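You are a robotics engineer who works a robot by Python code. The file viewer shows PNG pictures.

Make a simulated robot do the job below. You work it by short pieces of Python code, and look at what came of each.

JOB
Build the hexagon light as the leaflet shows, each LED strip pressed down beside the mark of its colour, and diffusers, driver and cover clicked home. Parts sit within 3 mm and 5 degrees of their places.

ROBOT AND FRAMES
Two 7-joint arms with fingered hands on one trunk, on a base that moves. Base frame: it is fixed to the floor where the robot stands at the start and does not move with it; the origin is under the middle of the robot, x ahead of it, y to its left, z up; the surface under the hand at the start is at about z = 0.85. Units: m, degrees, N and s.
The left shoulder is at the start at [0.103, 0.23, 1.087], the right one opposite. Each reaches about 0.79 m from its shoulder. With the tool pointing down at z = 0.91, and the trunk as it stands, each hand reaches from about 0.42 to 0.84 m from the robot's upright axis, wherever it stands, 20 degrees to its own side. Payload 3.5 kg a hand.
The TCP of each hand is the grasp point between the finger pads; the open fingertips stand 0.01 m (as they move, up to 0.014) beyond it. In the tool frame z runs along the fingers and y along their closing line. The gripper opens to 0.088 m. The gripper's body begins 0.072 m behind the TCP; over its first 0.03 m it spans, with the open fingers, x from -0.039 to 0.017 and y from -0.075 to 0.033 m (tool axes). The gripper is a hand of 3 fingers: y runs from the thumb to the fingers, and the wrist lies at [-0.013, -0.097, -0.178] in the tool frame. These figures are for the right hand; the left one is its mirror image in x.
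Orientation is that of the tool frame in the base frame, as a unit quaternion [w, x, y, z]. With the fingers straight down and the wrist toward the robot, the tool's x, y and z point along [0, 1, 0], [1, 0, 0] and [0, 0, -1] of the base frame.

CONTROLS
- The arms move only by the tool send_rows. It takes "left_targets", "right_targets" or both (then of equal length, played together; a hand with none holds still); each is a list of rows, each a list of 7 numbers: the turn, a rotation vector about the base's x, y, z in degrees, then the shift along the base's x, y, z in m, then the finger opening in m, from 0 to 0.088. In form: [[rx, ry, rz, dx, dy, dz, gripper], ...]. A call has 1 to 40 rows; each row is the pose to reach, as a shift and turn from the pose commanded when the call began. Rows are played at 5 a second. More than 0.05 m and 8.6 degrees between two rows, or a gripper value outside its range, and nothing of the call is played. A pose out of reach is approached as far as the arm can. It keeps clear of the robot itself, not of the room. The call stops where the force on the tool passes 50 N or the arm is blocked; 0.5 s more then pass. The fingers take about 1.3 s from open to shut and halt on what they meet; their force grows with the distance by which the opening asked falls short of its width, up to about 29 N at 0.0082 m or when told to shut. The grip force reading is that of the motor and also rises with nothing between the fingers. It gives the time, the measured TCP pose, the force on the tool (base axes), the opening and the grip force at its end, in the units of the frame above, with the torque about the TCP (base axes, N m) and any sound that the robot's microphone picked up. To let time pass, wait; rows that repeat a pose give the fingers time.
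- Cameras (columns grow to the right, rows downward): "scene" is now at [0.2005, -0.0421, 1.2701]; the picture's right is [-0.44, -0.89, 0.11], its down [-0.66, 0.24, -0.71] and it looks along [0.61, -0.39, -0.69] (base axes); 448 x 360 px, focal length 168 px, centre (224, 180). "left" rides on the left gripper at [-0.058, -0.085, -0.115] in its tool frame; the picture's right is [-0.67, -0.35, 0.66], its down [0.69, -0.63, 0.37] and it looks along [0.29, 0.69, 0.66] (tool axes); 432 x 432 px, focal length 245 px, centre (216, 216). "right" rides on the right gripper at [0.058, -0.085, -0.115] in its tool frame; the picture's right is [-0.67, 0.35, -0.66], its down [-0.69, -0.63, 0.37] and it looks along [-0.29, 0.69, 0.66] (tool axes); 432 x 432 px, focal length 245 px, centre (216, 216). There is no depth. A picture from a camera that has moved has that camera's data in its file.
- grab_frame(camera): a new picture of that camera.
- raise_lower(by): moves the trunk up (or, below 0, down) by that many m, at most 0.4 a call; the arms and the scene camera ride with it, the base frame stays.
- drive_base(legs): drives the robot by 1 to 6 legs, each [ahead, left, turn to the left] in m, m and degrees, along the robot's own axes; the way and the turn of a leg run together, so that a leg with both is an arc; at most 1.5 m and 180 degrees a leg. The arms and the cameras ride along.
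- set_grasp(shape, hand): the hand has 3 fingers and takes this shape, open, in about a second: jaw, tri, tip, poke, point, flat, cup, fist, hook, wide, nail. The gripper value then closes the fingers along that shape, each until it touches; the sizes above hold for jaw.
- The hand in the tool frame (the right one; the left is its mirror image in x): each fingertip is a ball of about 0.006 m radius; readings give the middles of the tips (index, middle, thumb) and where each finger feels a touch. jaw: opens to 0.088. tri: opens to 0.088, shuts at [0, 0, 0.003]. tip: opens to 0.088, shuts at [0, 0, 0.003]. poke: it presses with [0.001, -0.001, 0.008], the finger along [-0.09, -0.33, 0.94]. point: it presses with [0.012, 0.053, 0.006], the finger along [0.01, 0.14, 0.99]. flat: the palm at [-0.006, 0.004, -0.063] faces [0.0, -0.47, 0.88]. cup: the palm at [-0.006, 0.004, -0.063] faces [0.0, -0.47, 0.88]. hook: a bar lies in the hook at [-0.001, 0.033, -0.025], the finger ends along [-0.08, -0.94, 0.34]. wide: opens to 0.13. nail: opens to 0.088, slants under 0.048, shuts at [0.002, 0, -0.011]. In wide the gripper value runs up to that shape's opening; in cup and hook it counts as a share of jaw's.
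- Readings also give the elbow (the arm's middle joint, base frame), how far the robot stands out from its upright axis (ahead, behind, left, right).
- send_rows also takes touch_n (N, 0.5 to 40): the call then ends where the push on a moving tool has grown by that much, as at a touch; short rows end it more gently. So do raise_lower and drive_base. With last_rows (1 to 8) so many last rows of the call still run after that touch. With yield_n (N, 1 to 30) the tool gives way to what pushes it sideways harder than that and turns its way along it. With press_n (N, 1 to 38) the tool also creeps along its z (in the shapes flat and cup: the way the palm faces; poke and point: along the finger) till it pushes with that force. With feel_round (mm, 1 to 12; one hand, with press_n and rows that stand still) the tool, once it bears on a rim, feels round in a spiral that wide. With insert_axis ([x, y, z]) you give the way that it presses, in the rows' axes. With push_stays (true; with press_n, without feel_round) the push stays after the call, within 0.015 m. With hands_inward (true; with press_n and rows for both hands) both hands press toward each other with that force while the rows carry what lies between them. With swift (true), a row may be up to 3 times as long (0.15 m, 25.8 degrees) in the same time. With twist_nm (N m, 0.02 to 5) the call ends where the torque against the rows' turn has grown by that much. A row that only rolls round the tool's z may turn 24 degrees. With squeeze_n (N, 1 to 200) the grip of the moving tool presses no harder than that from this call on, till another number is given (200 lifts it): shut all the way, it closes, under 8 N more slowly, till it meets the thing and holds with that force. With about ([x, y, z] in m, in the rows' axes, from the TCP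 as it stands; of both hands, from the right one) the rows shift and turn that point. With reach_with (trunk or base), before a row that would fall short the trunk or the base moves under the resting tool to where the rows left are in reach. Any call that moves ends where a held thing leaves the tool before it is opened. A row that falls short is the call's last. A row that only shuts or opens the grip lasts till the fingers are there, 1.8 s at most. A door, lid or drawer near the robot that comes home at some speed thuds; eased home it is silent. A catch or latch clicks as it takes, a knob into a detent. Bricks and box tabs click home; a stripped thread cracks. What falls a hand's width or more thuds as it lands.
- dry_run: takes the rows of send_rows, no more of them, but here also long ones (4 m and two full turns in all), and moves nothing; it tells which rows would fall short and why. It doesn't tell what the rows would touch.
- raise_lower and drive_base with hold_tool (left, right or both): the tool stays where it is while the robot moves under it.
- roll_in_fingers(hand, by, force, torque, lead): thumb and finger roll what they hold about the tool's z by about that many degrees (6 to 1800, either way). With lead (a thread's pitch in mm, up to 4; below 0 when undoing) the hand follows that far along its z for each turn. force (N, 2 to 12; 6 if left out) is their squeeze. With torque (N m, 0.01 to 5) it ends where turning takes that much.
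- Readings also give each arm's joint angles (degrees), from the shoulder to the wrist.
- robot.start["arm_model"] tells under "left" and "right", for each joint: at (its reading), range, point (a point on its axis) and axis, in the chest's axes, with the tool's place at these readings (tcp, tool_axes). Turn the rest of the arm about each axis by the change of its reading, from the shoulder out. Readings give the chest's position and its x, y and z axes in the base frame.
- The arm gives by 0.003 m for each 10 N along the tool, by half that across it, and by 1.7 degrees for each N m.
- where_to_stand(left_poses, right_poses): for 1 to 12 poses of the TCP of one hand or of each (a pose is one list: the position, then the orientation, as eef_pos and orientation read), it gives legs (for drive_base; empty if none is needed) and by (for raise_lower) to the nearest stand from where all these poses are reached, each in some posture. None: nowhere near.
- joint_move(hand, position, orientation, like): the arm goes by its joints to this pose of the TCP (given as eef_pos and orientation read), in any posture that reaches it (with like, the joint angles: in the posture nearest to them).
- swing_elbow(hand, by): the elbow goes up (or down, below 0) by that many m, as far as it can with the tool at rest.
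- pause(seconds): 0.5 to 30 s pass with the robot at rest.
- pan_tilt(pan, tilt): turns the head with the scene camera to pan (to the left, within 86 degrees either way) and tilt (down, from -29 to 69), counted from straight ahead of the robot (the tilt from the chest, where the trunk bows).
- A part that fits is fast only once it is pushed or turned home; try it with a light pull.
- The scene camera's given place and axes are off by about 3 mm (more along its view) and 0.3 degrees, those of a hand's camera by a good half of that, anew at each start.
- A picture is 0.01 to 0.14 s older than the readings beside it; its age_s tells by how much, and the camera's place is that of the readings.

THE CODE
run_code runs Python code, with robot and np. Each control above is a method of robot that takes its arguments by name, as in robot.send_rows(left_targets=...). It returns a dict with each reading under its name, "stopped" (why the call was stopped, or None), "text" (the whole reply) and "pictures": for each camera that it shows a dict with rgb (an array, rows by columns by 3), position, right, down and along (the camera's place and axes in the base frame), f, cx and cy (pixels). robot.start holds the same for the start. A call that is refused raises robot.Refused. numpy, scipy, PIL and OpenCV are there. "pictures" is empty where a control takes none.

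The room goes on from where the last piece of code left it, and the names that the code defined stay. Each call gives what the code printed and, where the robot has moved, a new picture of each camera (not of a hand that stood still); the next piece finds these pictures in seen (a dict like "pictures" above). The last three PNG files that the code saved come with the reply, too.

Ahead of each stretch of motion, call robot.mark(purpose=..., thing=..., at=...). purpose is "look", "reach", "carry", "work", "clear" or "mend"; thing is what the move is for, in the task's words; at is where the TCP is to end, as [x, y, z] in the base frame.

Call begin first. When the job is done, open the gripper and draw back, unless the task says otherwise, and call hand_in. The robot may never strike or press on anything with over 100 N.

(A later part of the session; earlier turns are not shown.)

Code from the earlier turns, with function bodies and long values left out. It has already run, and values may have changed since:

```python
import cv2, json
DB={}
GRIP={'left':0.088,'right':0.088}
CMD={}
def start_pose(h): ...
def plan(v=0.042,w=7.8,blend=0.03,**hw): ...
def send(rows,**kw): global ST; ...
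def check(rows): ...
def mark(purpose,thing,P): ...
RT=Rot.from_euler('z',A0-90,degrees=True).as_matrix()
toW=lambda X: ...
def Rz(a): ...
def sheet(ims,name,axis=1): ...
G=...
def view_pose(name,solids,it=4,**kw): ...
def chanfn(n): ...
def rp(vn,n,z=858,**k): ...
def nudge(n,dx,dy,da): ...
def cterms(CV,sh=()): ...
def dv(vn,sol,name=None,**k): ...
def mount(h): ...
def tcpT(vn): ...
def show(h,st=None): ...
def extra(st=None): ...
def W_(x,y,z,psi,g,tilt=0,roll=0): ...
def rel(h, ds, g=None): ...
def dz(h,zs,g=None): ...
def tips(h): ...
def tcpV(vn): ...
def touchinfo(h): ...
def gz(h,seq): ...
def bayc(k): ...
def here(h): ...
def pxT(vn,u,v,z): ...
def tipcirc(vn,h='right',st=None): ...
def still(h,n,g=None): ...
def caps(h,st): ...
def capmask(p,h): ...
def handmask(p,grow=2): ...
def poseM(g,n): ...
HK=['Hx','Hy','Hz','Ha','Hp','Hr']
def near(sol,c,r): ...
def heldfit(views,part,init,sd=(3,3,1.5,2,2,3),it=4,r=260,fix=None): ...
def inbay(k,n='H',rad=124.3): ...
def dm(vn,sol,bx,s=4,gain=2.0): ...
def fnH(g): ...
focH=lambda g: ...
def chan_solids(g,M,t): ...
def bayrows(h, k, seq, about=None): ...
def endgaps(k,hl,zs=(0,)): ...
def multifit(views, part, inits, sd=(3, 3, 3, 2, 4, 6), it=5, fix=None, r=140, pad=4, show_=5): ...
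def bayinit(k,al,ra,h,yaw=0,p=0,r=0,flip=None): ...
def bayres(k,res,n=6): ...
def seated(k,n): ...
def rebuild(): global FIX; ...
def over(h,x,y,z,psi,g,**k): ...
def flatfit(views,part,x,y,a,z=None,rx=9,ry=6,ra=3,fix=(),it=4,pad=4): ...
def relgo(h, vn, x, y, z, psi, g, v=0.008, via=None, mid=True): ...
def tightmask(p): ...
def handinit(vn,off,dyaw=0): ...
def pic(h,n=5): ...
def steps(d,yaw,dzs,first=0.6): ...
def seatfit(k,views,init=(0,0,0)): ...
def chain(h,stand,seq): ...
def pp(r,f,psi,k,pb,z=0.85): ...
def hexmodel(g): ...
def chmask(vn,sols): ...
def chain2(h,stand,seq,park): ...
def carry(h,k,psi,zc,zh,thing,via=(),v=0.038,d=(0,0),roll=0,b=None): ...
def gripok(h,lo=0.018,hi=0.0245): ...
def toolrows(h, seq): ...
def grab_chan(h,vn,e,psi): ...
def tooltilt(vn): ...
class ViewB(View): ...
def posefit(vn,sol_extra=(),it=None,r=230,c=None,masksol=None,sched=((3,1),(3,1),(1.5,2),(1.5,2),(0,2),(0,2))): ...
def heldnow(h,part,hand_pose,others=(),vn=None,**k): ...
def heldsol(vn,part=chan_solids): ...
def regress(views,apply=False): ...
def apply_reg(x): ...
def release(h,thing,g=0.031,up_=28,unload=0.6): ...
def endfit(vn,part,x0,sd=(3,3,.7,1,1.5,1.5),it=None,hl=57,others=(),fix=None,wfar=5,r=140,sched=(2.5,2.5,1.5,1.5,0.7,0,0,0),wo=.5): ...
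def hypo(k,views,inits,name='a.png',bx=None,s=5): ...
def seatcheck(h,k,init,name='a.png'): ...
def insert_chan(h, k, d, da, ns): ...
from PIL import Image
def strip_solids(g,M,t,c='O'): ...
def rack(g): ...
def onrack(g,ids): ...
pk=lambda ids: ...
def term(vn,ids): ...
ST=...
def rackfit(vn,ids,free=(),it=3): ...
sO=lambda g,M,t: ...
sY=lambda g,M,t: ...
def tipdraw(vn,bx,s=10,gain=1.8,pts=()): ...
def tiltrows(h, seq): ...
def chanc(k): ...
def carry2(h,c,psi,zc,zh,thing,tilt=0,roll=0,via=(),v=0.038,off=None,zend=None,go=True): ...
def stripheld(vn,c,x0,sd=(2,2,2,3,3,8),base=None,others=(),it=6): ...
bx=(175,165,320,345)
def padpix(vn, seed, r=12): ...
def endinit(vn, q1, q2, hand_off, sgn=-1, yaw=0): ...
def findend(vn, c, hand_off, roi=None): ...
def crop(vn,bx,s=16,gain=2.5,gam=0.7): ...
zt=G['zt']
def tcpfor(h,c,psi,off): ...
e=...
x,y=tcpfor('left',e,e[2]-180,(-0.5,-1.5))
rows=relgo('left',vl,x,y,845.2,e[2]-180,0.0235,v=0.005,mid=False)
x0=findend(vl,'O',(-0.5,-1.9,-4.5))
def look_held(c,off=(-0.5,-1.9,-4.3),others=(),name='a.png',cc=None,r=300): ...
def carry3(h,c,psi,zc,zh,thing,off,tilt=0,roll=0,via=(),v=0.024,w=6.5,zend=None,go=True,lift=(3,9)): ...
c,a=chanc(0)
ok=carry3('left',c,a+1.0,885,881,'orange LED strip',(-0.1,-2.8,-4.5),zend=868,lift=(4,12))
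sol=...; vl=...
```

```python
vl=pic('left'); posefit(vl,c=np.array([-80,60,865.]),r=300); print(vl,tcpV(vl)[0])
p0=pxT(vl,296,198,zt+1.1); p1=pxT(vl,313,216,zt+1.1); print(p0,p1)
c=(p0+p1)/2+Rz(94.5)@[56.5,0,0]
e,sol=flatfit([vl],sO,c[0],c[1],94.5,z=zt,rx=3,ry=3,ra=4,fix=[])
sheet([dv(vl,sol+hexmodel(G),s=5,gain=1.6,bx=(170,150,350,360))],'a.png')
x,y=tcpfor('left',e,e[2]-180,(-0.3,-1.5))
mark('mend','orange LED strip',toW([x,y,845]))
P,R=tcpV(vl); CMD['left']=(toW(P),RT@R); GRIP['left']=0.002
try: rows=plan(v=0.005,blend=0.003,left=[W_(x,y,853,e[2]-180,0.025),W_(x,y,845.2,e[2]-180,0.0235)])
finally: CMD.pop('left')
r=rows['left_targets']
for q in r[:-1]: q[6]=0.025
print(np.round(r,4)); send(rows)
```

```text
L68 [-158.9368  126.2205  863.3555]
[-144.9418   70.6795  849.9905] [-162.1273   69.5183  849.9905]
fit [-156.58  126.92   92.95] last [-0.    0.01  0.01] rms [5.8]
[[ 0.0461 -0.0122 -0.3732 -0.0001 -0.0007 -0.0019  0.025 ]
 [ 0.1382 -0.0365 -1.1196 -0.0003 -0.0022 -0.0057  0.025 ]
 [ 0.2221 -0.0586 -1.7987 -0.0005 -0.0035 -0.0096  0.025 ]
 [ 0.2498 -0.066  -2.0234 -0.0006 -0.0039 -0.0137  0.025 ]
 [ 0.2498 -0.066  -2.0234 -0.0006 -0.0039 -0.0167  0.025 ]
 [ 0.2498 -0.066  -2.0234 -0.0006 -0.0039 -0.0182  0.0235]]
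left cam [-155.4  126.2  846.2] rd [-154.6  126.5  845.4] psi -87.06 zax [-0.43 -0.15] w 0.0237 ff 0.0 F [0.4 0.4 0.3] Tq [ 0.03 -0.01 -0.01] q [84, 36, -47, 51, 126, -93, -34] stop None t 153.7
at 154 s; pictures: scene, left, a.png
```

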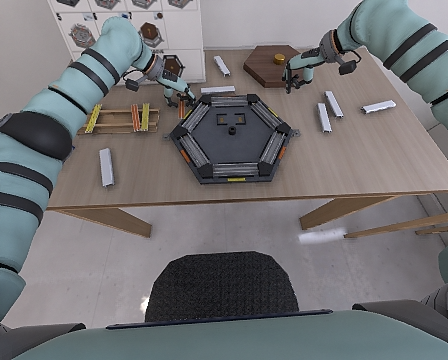

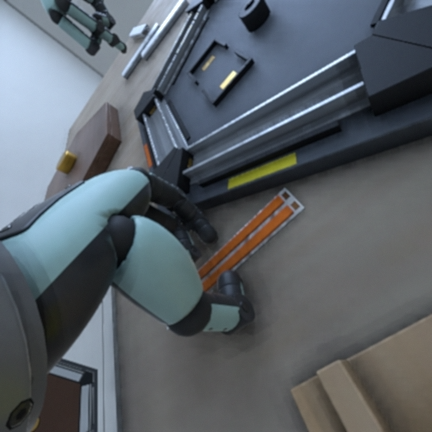

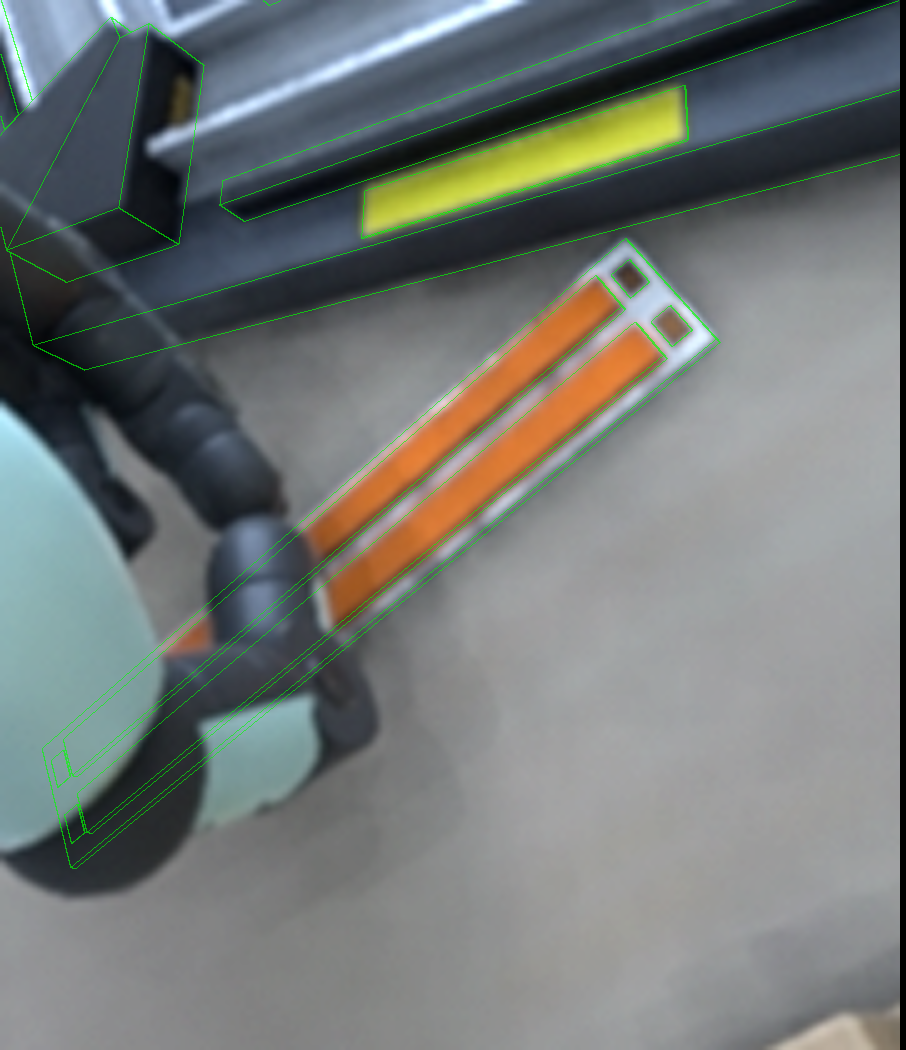

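```python
send(gz('left',[(-0.9,0.0205)]*3+[(-0.9,0.0)]),press_n=2.5,squeeze_n=3); print(ST['left_fingertips'])
vl,_,sol=look_held('O',cc=np.array([-80,60,865.]),name='a.png')
c,a=chanc(0); mark('carry','orange LED strip',toW([c[0],c[1],868]))
send(gz('left',[(0,0),(1,0),(3,0),(6,0),(6,0),(6,0)]),squeeze_n=1.5); print(ST['left_fingertips'])
vl,_,sol=look_held('O',cc=np.array([-80,60,865.]),name='b.png')
```

```text
left cam [-153.9  127.8  845.8] rd [-155.8  126.7  844.6] psi -86.94 zax [-0.31 -0.17] w 0.0154 ff 3.2 F [1.1 0.4 1.6] Tq [-0.01 -0.   -0.01] q [84, 35, -47, 51, 126, -92, -34] stop None t 155.0
    {'left_mean force': [-0.2, -0.39, 2.49], 'left_touch': [[-0.0045, 0.0096, -0.0062], None, [-0.002, -0.0097, -0.007]], 'right_mean force': [-0.15, -0.15, -0.06]}
[[-0.0026, 0.0127, -0.0096], [0.0072, -0.0023, -0.0401], [-0.0019, -0.0149, -0.0115]]
search 0.98 [-155.8  127.2  850.1  -86.9    0.     0. ]
search 0.98 [-155.6  129.2  849.4  -86.9    0.     0. ]
   in hand [ 0.11 -1.7  -4.15] yaw -0.49 last [ 0.03  0.05 -0.04 -0.05 -0.07  0.  ] sd [0.21 0.12 0.25 0.39 0.49 0.65]
L69 [] tcp [-153.57  126.81  845.12] [-155.26, 126.84, 849.27, -87.4, -0.43, -0.72]
left cam [-155.1  126.5  850. ] rd [-155.2  127.3  849.9] psi -86.95 zax [-0.43 -0.24] w 0.0152 ff 1.4 F [ 0.7 -0.3  0.1] Tq [ 0.02 -0.01  0.  ] q [84, 36, -47, 51, 127, -93, -33] stop None t 156.3
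    {'left_mean force': [-0.3, -0.14, -0.31], 'left_touch': [[0.0009, 0.008, -0.0057], None, [0.0025, -0.01, -0.0056]], 'right_mean force': [-0.27, -0.32, -0.16]}
[[-0.002, 0.0127, -0.0106], [0.0065, -0.0033, -0.0425], [-0.002, -0.0158, -0.0129]]
search 0.98 [-157.1  128.9  854.3  -87.     3.     0. ]
search 0.98 [-157.   129.4  853.5  -86.9    3.     0. ]
   in hand [ 0.11 -2.19 -4.3 ] yaw -0.32 last [ 0.02  0.01 -0.03 -0.1  -0.15 -0.1 ] sd [0.32 0.1  0.41 0.52 0.7  0.68]
L70 [] tcp [-155.03  127.02  849.17] [-157.2, 127.03, 853.48, -87.25, 2.77, -1.57]
at 156 s; pictures: scene, left, a.png, b.png
```

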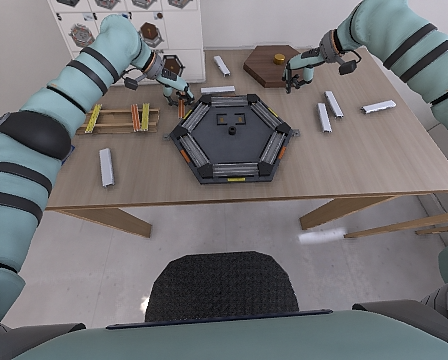

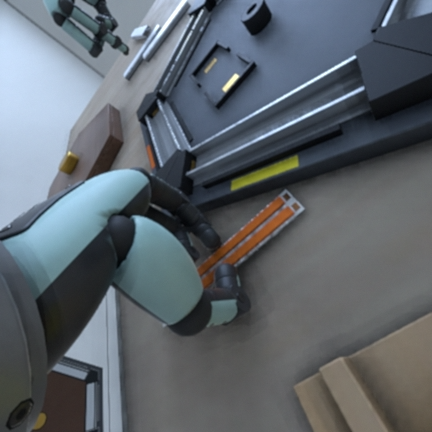

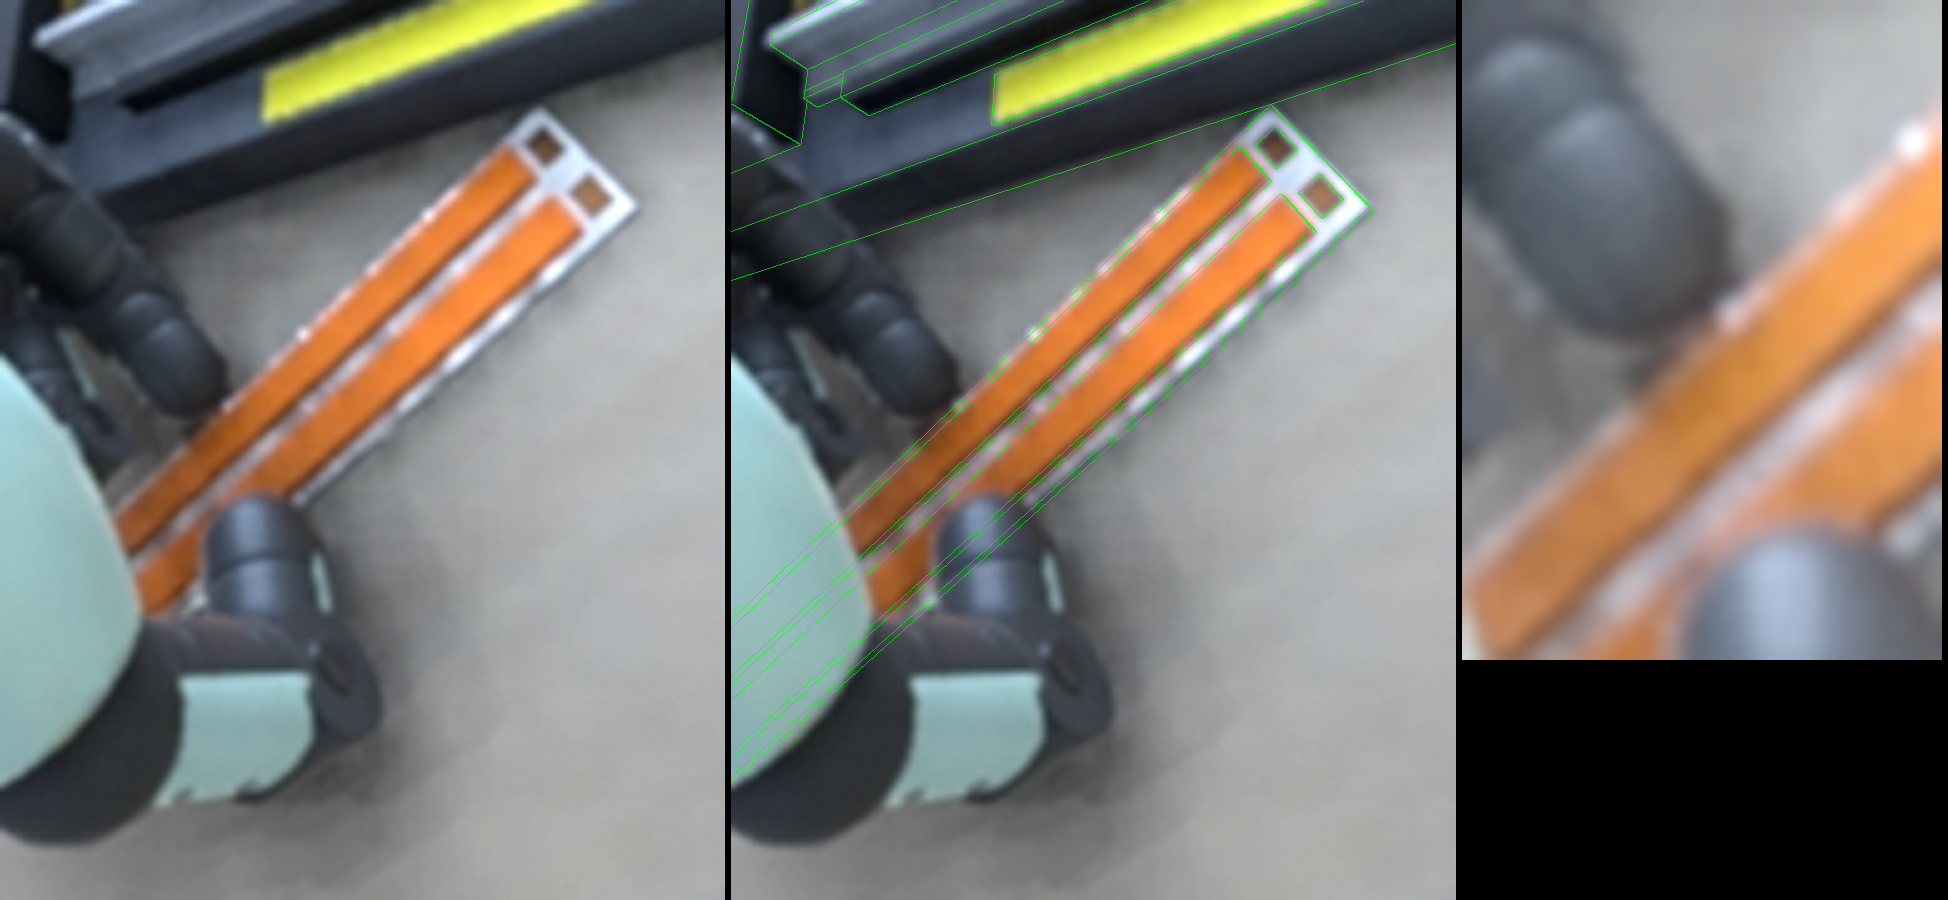

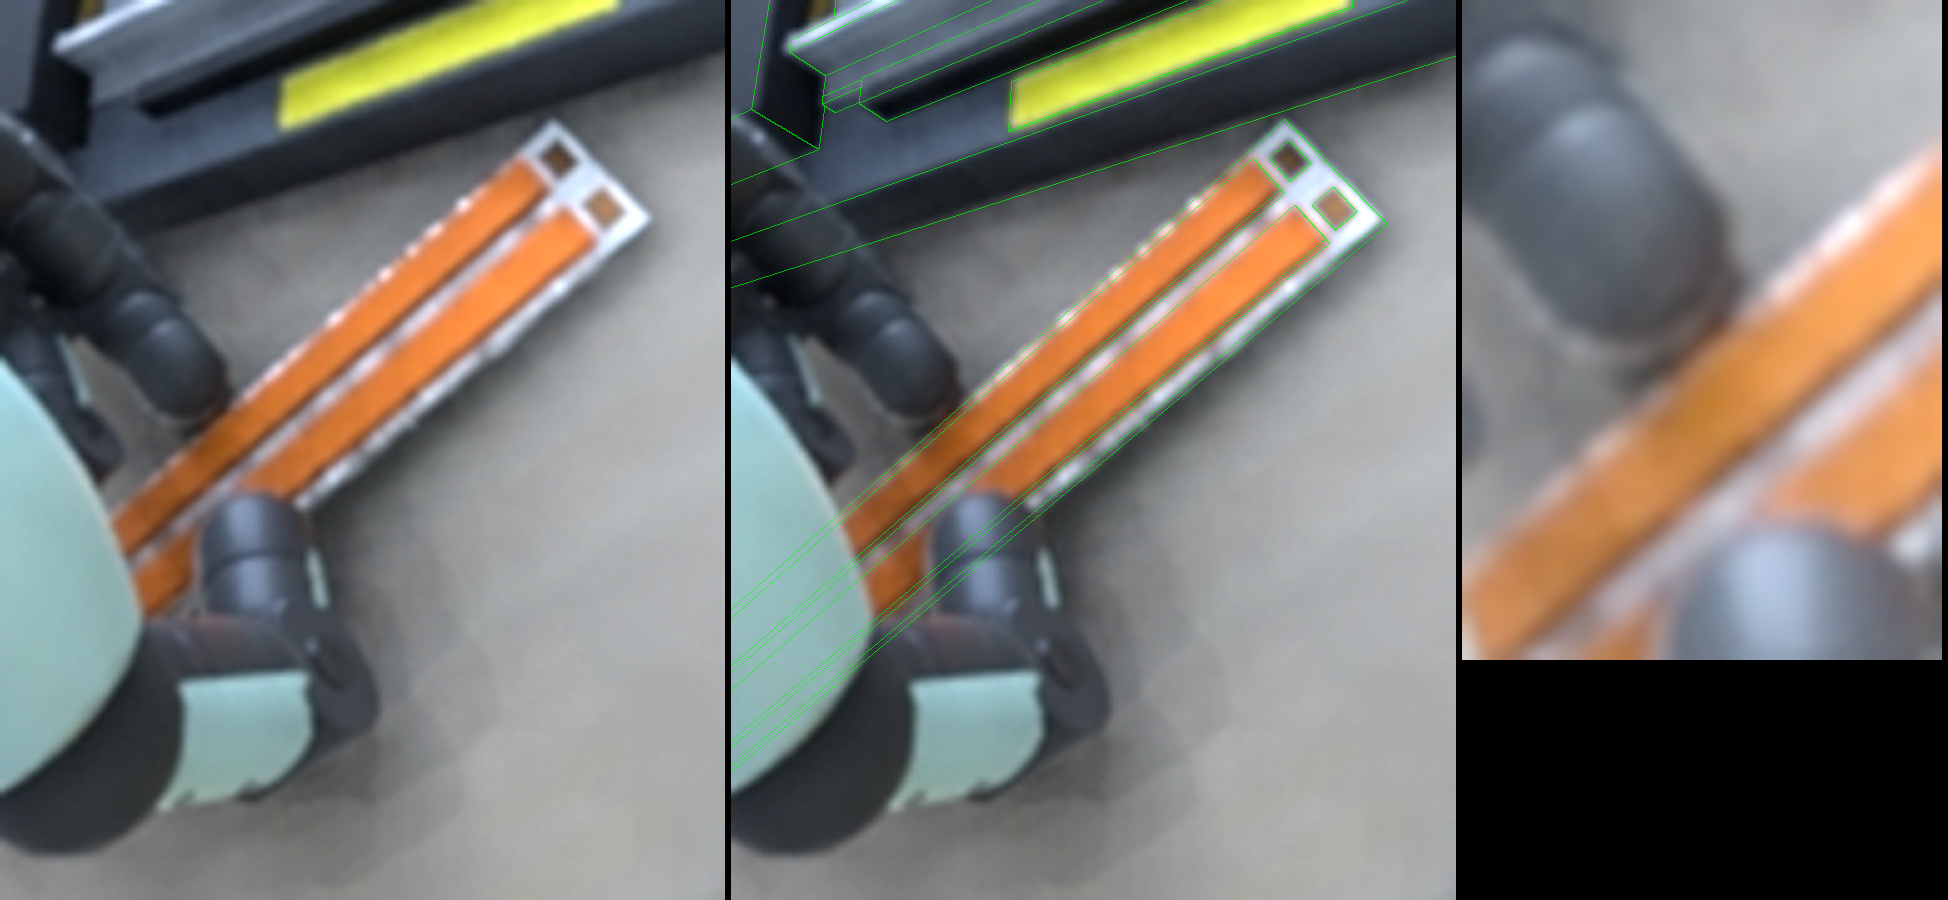

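```python
v0=vl
ST=robot.pause(seconds=4); show('left'); print(ST.get('left_touch'),ST['left_fingertips'])
vl,_,sol=look_held('O',cc=np.array([-80,60,865.]),name='b.png')
a_,b_=[DB[v]['rgb'][165:345,175:320].astype(float) for v in (v0,vl)]
Image.fromarray(cv2.resize(np.clip(128+3*(b_-a_*b_.mean()/a_.mean()),0,255).astype(np.uint8),None,fx=5,fy=5)).save('a.png')
```

```text
left cam [-154.9  126.5  849.9] rd [-155.   127.4  849.8] psi -86.96 zax [-0.43 -0.25] w 0.0145 ff 1.6 F [-0.2 -0.1  0.4] Tq [ 0.03 -0.03  0.  ] q [84, 36, -47, 51, 127, -93, -33] stop None t 160.3
[[0.0016, 0.0087, -0.0053], None, [0.0021, -0.0097, -0.0055]] [[-0.002, 0.0127, -0.0106], [0.0065, -0.0033, -0.0425], [-0.0014, -0.0145, -0.0113]]
search 0.98 [-156.9  128.9  854.2  -87.     4.     0. ]
search 0.98 [-156.9  129.4  853.3  -86.9    4.     0. ]
   in hand [ 0.22 -2.74 -4.87] yaw -0.52 last [ 0.    0.04 -0.   -0.24 -0.31 -0.12] sd [0.34 0.09 0.44 0.51 0.7  0.7 ]
L71 [] tcp [-154.85  127.04  849.03] [-157.58, 127.12, 853.92, -87.44, 3.64, -0.57]
at 160 s; pictures: scene, b.png, a.png
```

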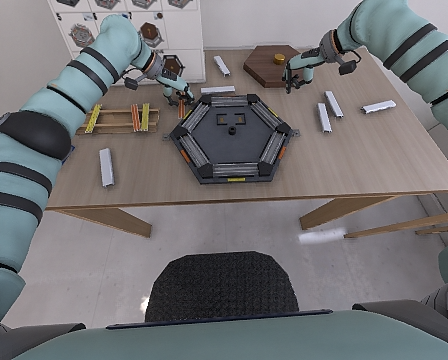

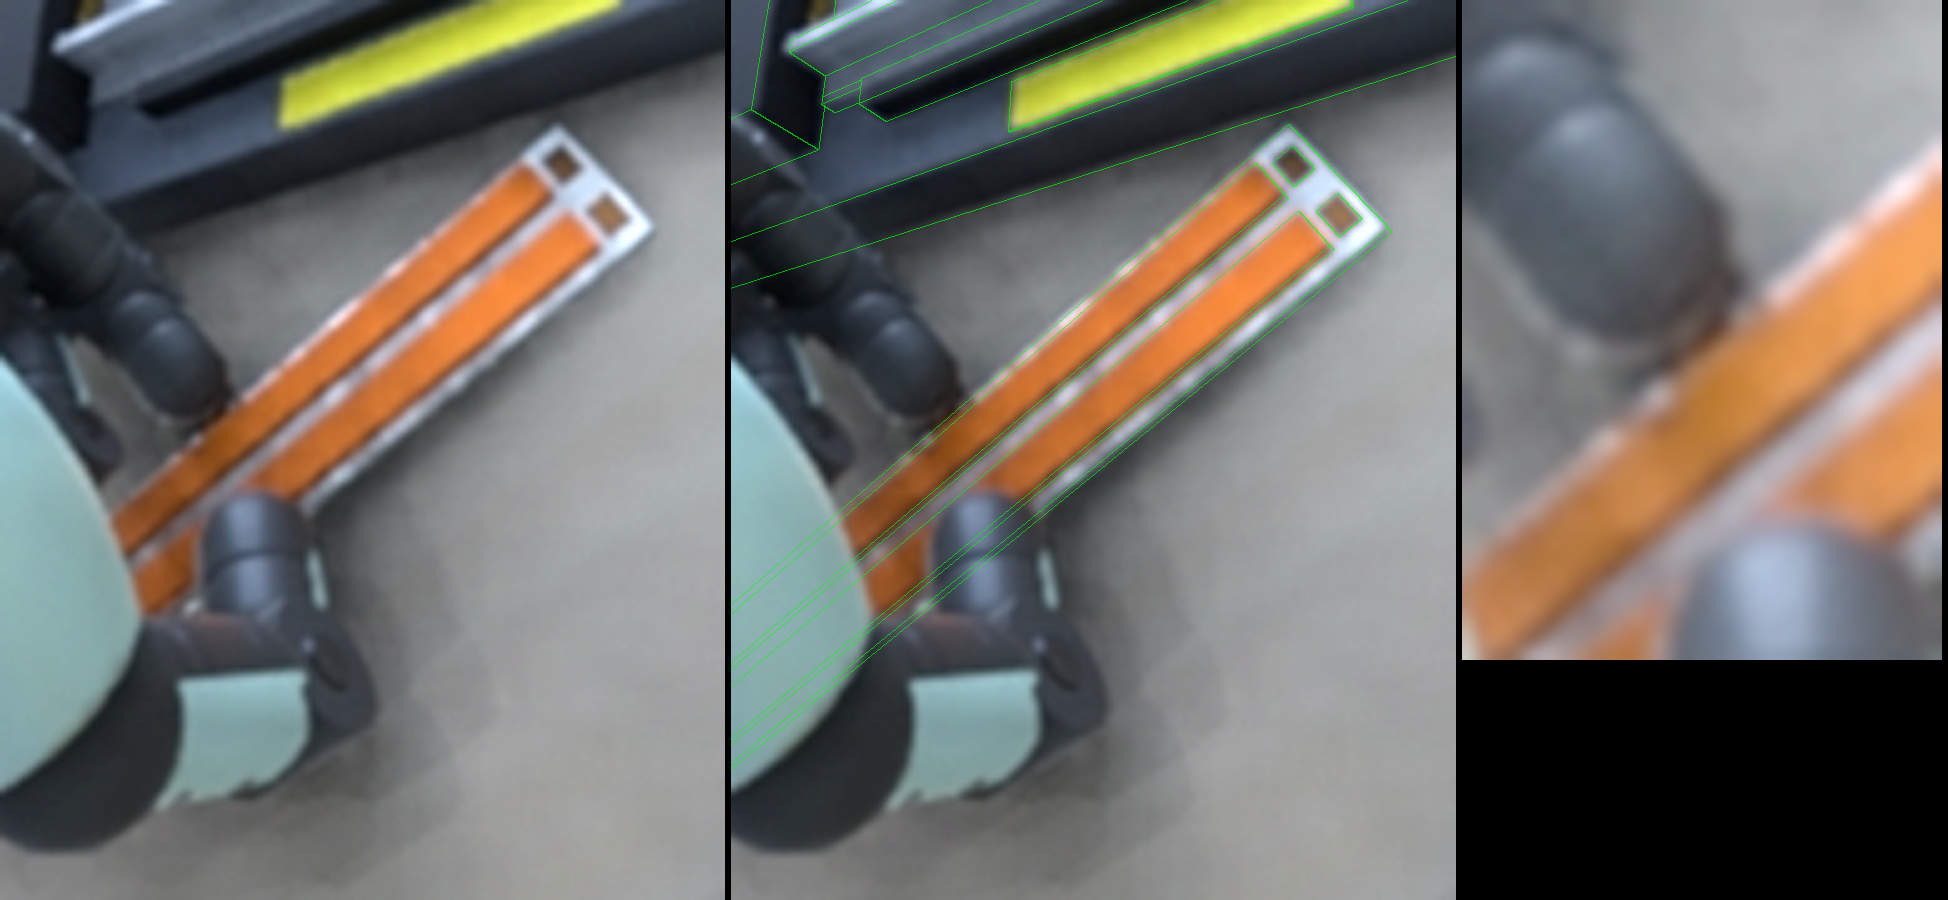

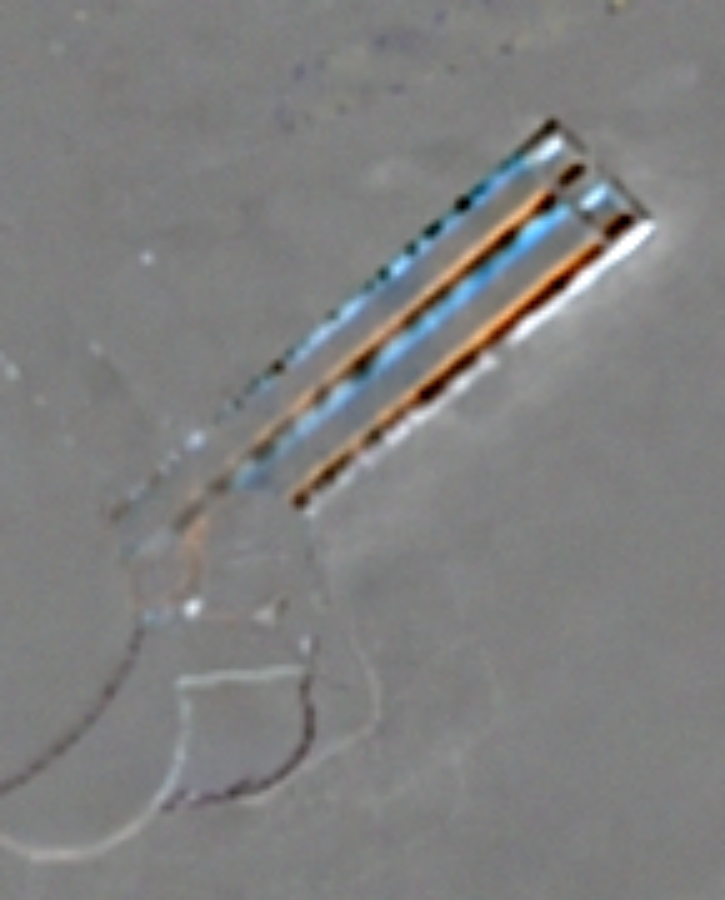

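```python
c,a=chanc(0); SOFF=np.array([0.15,-2.5,-4.5])
ok=carry3('left',c,a+0.5,885,881,'orange LED strip',SOFF,zend=868,lift=(2,7))
print(ST['left_fingertips'])
if ok: vl,on,sol=look_held('O',off=SOFF,others=('right',))
```

```text
19 rows; every row is in reach
left cam [-68.4 127.9 885.3] rd [-68.7 126.9 884.3] psi -38.15 zax [-0.09  0.  ] w 0.0046 ff 0.0 F [-0.7  0.   0.4] Tq [ 0.01 -0.02  0.01] q [91, 38, -63, 76, 90, -70, 40] stop stopped in row 13 (left hand): the held thing left the tool; the commanded pose is now the measured one t 163.2
    {'stopped in row 13 (left hand)': 'the held thing left the tool; the commanded pose is now the measured one'}
[[-0.0031, 0.0061, -0.0109], [0.0069, -0.0028, -0.0393], [-0.002, -0.0087, -0.0114]]
at 163 s; pictures: scene, left
```

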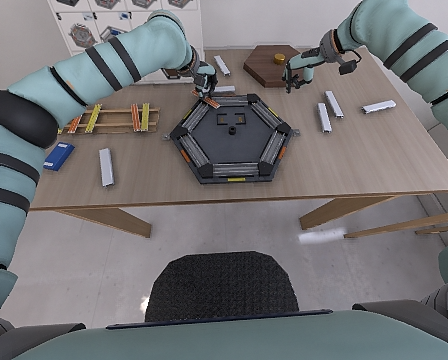

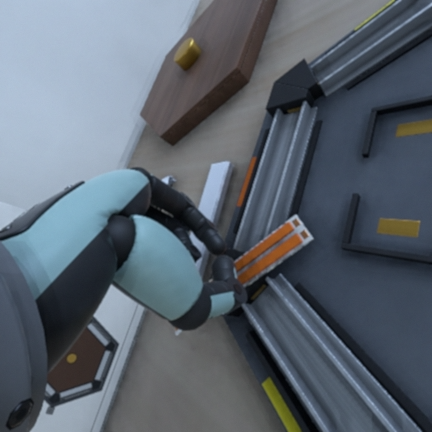

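```python
vl=pic('left'); vr=pic('right'); vs=pic('scene'); print(vl,vr,vs)
p0=pxT(vl,296,214,875); p1=pxT(vl,313,238,875); p2=pxT(vl,235,262,876); print(p0,p1,p2)
a=np.degrees(np.arctan2(*(p2-p0)[1::-1])); c=(p0+p1)/2+Rz(a)@[56.5,0,0]; print(c,a)
x0=[c[0],c[1],874.5,a,0,0]; s0=sO(G,*poseM(dict(zip(HK,x0)),'H'))
posefit(vl,s0); posefit(vr,s0,c=c); print(tcpV(vl)[0])
sol=stripheld(vl,'O',x0,sd=(4,4,2,5,5,4),others=[vr]); print([round(float(G[k]),2) for k in HK])
sheet([dv(vl,sol,s=5,gain=1.9,bx=(160,170,340,350),plain=True),dv(vl,sol,s=5,gain=1.9,bx=(160,170,340,350))],'a.png')
sheet([dv(vr,sol,s=8,gain=1.9,bx=(130,0,250,110),plain=True),dv(vr,sol,s=8,gain=1.9,bx=(130,0,250,110))],'b.png')
sheet([dv(vs,sol,s=12,gain=1.3,bx=(170,70,250,130),plain=True),dv(vs,sol,s=12,gain=1.3,bx=(170,70,250,130))],'c.png')
```

```text
L72 R73 S74
[-29.9272  95.5225 875.    ] [-42.76    82.3168 875.    ] [-66.0455 127.95   876.    ]
[-78.3854 126.6653 875.    ] 138.0821164851338
[-69.045  127.9577 884.9439]
   in hand [ 7.   -6.22 10.71] yaw -5.42 last [ 0.01  0.01 -0.02 -0.   -0.   -0.03] sd [0.12 0.12 0.15 0.16 0.18 0.77]
[-78.41, 127.39, 874.25, 136.52, 0.26, -0.51]
at 163 s; pictures: a.png, b.png, c.png
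```

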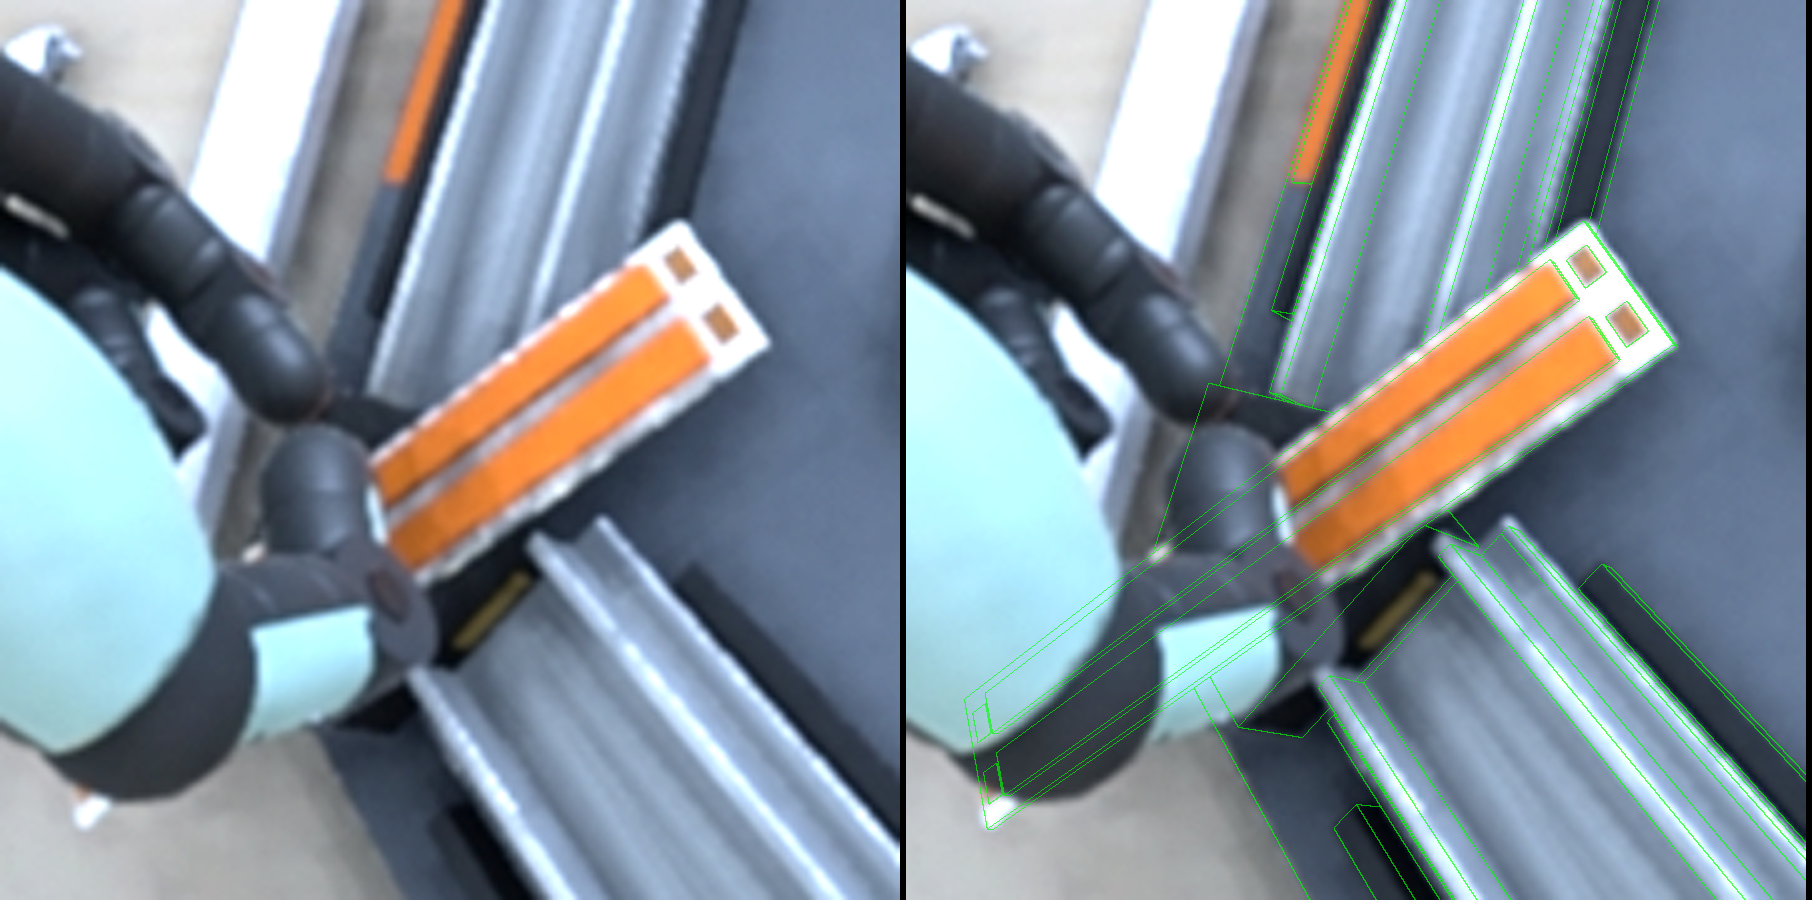

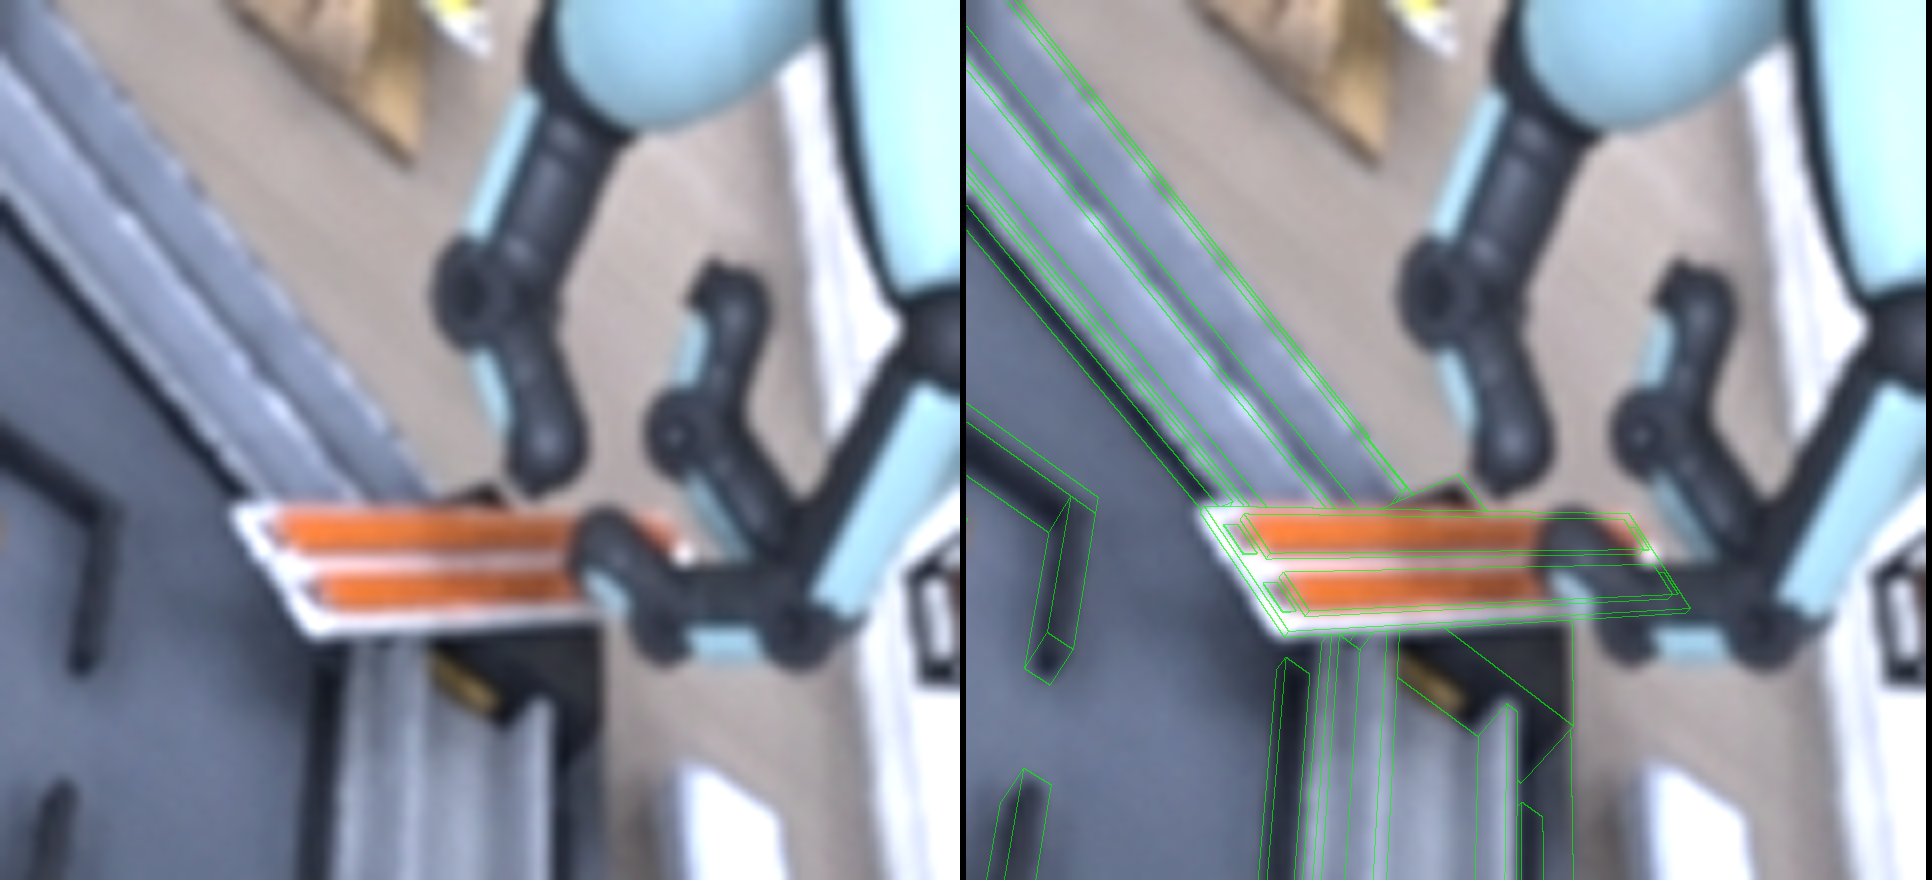

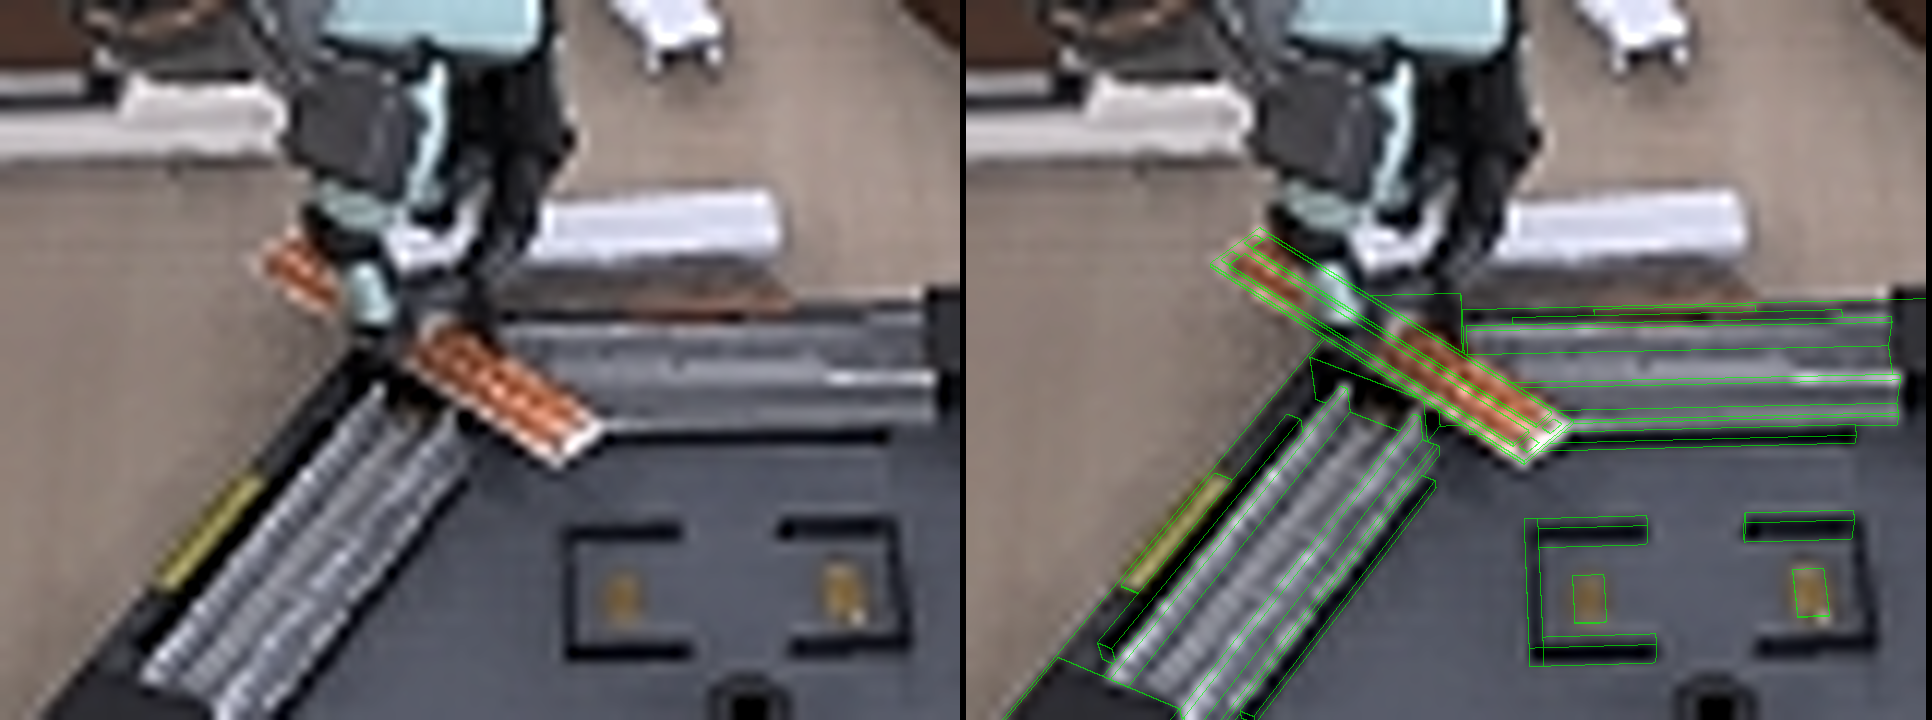

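```python
e=np.array([G['Hx'],G['Hy'],G['Ha']]); psi=e[2]-180
x,y=tcpfor('left',e,psi,(0.0,-1.7))
mark('mend','orange LED strip',toW([x,y,870]))
P,R=tcpV(vl); CMD['left']=(toW(P),RT@R); GRIP['left']=0.004
try: rows=plan(v=0.005,blend=0.003,left=[W_(x,y,878,psi,0.025),W_(x,y,871.2,psi,0.0235)])
finally: CMD.pop('left')
r=rows['left_targets']
for q in r[:-1]: q[6]=0.025
send(rows)
vl,_,sol=look_held('O',off=(0,-1.7,-3))
```

```text
left cam [-75.4 127.3 871. ] rd [-75.6 128.2 871.6] psi -43.35 zax [0.36 0.3 ] w 0.0243 ff 0.1 F [-0.4 -0.9  1.1] Tq [0.03 0.   0.  ] q [89, 39, -61, 76, 92, -68, 30] stop None t 164.5
search 0.97 [-78.8 128.1 874.  -43.4   1.    0. ]
search 0.97 [-79.4 129.3 874.4 -43.3   1.    0. ]
   in hand [ 0.74 -1.98 -2.54] yaw -0.57 last [-0.   -0.    0.01  0.01  0.   -0.  ] sd [0.22 0.24 0.4  0.32 0.42 0.67]
L75 [] tcp [-76.   128.49 871.45] [-77.9, 127.53, 873.97, -43.87, -0.48, 0.49]
at 165 s; pictures: scene, left, a.png
```

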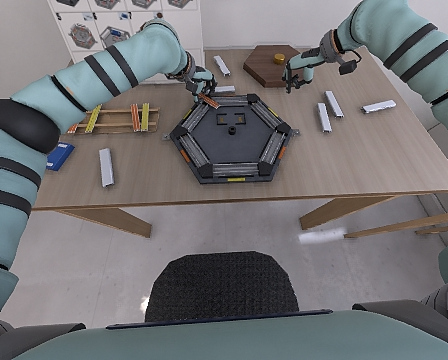

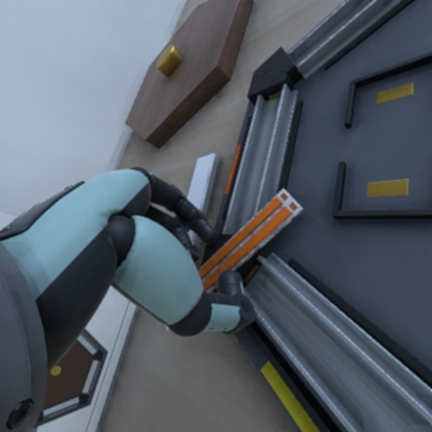

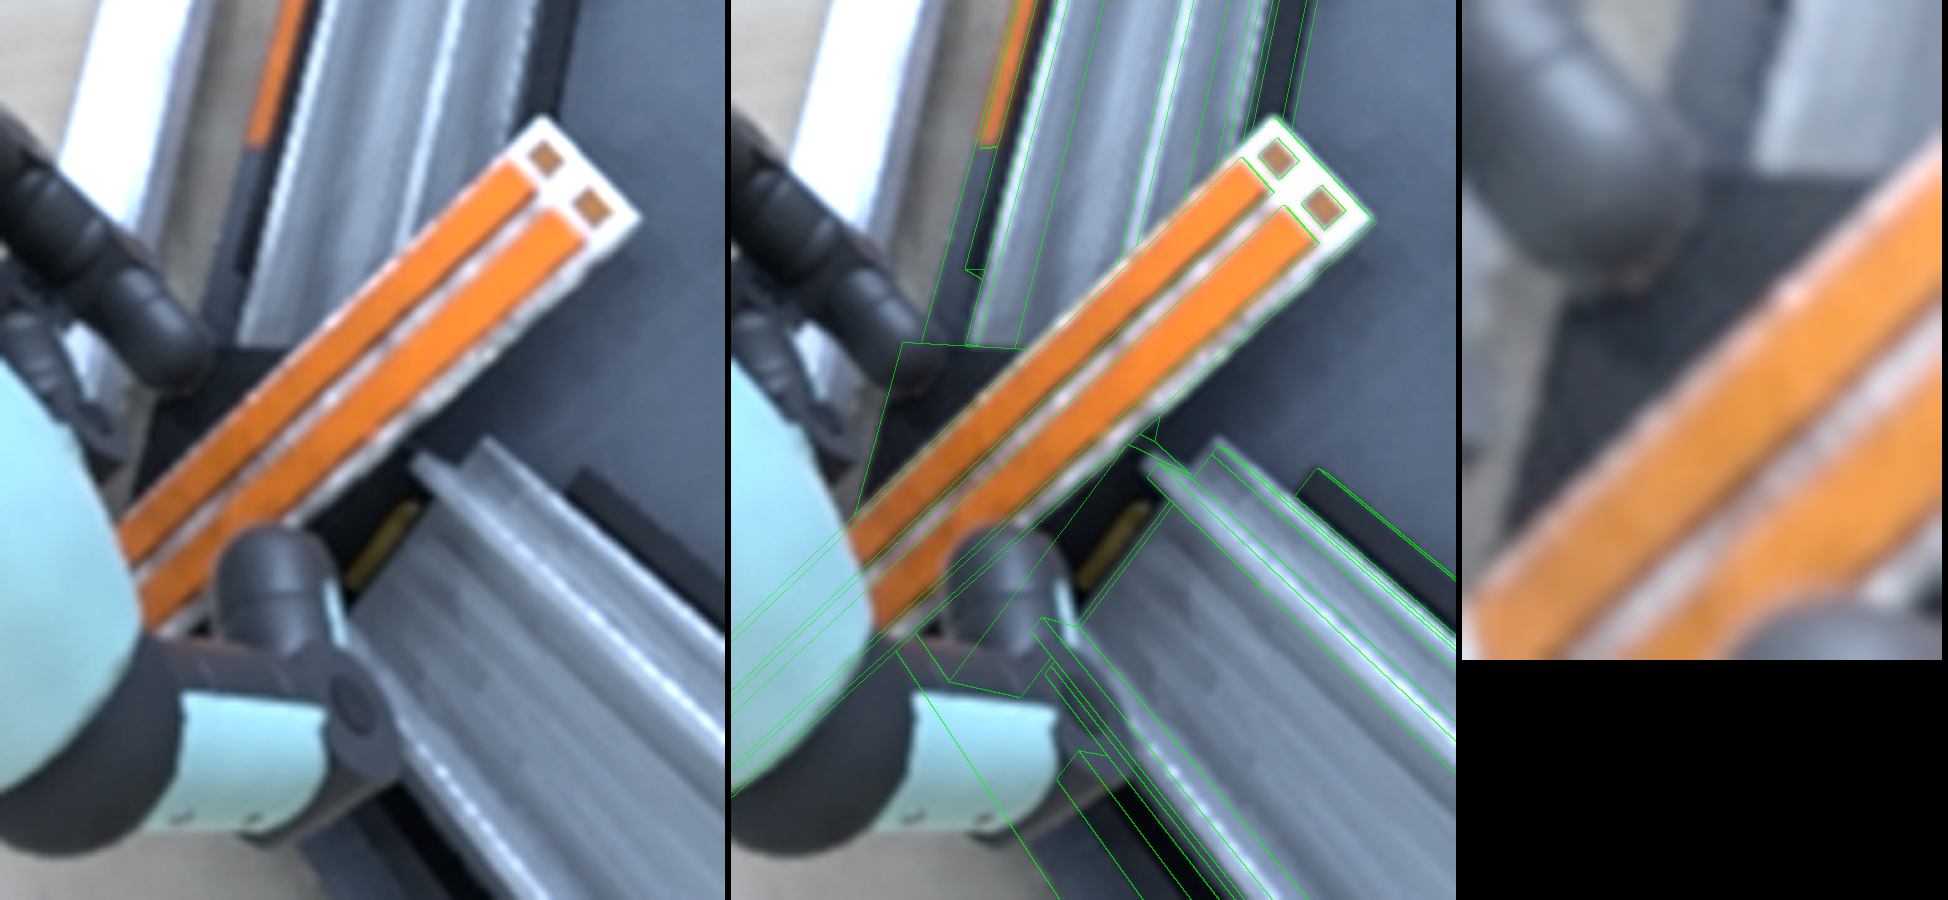

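```python
send(gz('left',[(-0.3,0.0195),(-1.4,0.0195),(-1.4,0.0195),(-1.4,0.0)]),press_n=2,squeeze_n=2.5); print(ST['left_fingertips'])
vl,_,sol=look_held('O',off=(0.7,-1.9,-4.2))
```

```text
left cam [-76.7 128.3 868.9] rd [-76.2 127.5 870.1] psi -43.35 zax [0.22 0.29] w 0.0189 ff 2.8 F [ 0.7 -0.5  2.5] Tq [-0.05 -0.    0.  ] q [88, 39, -61, 75, 91, -68, 30] stop None t 165.7
    {'left_mean force': [-0.55, -0.07, 2.83], 'left_touch': [[-0.0041, 0.0108, -0.0046], None, [0.0005, -0.0128, -0.0063]], 'right_mean force': [-0.21, 0.09, -0.08]}
[[-0.0022, 0.0141, -0.0111], [0.0073, -0.0031, -0.0435], [-0.0011, -0.0143, -0.0116]]
search 0.98 [-77.8 128.1 873.1 -43.4  -1.    0. ]
search 0.98 [-77.8 127.7 874.1 -43.3  -1.    0. ]
   in hand [ 0.81 -1.41 -4.87] yaw 0.05 last [-0.06 -0.07  0.11  0.13  0.16  0.02] sd [0.22 0.25 0.38 0.39 0.5  0.72]
L76 [] tcp [-76.63 127.86 869.91] [-78.21, 127.36, 874.77, -43.24, -0.2, 0.19]
at 166 s; pictures: scene, left, a.png
```

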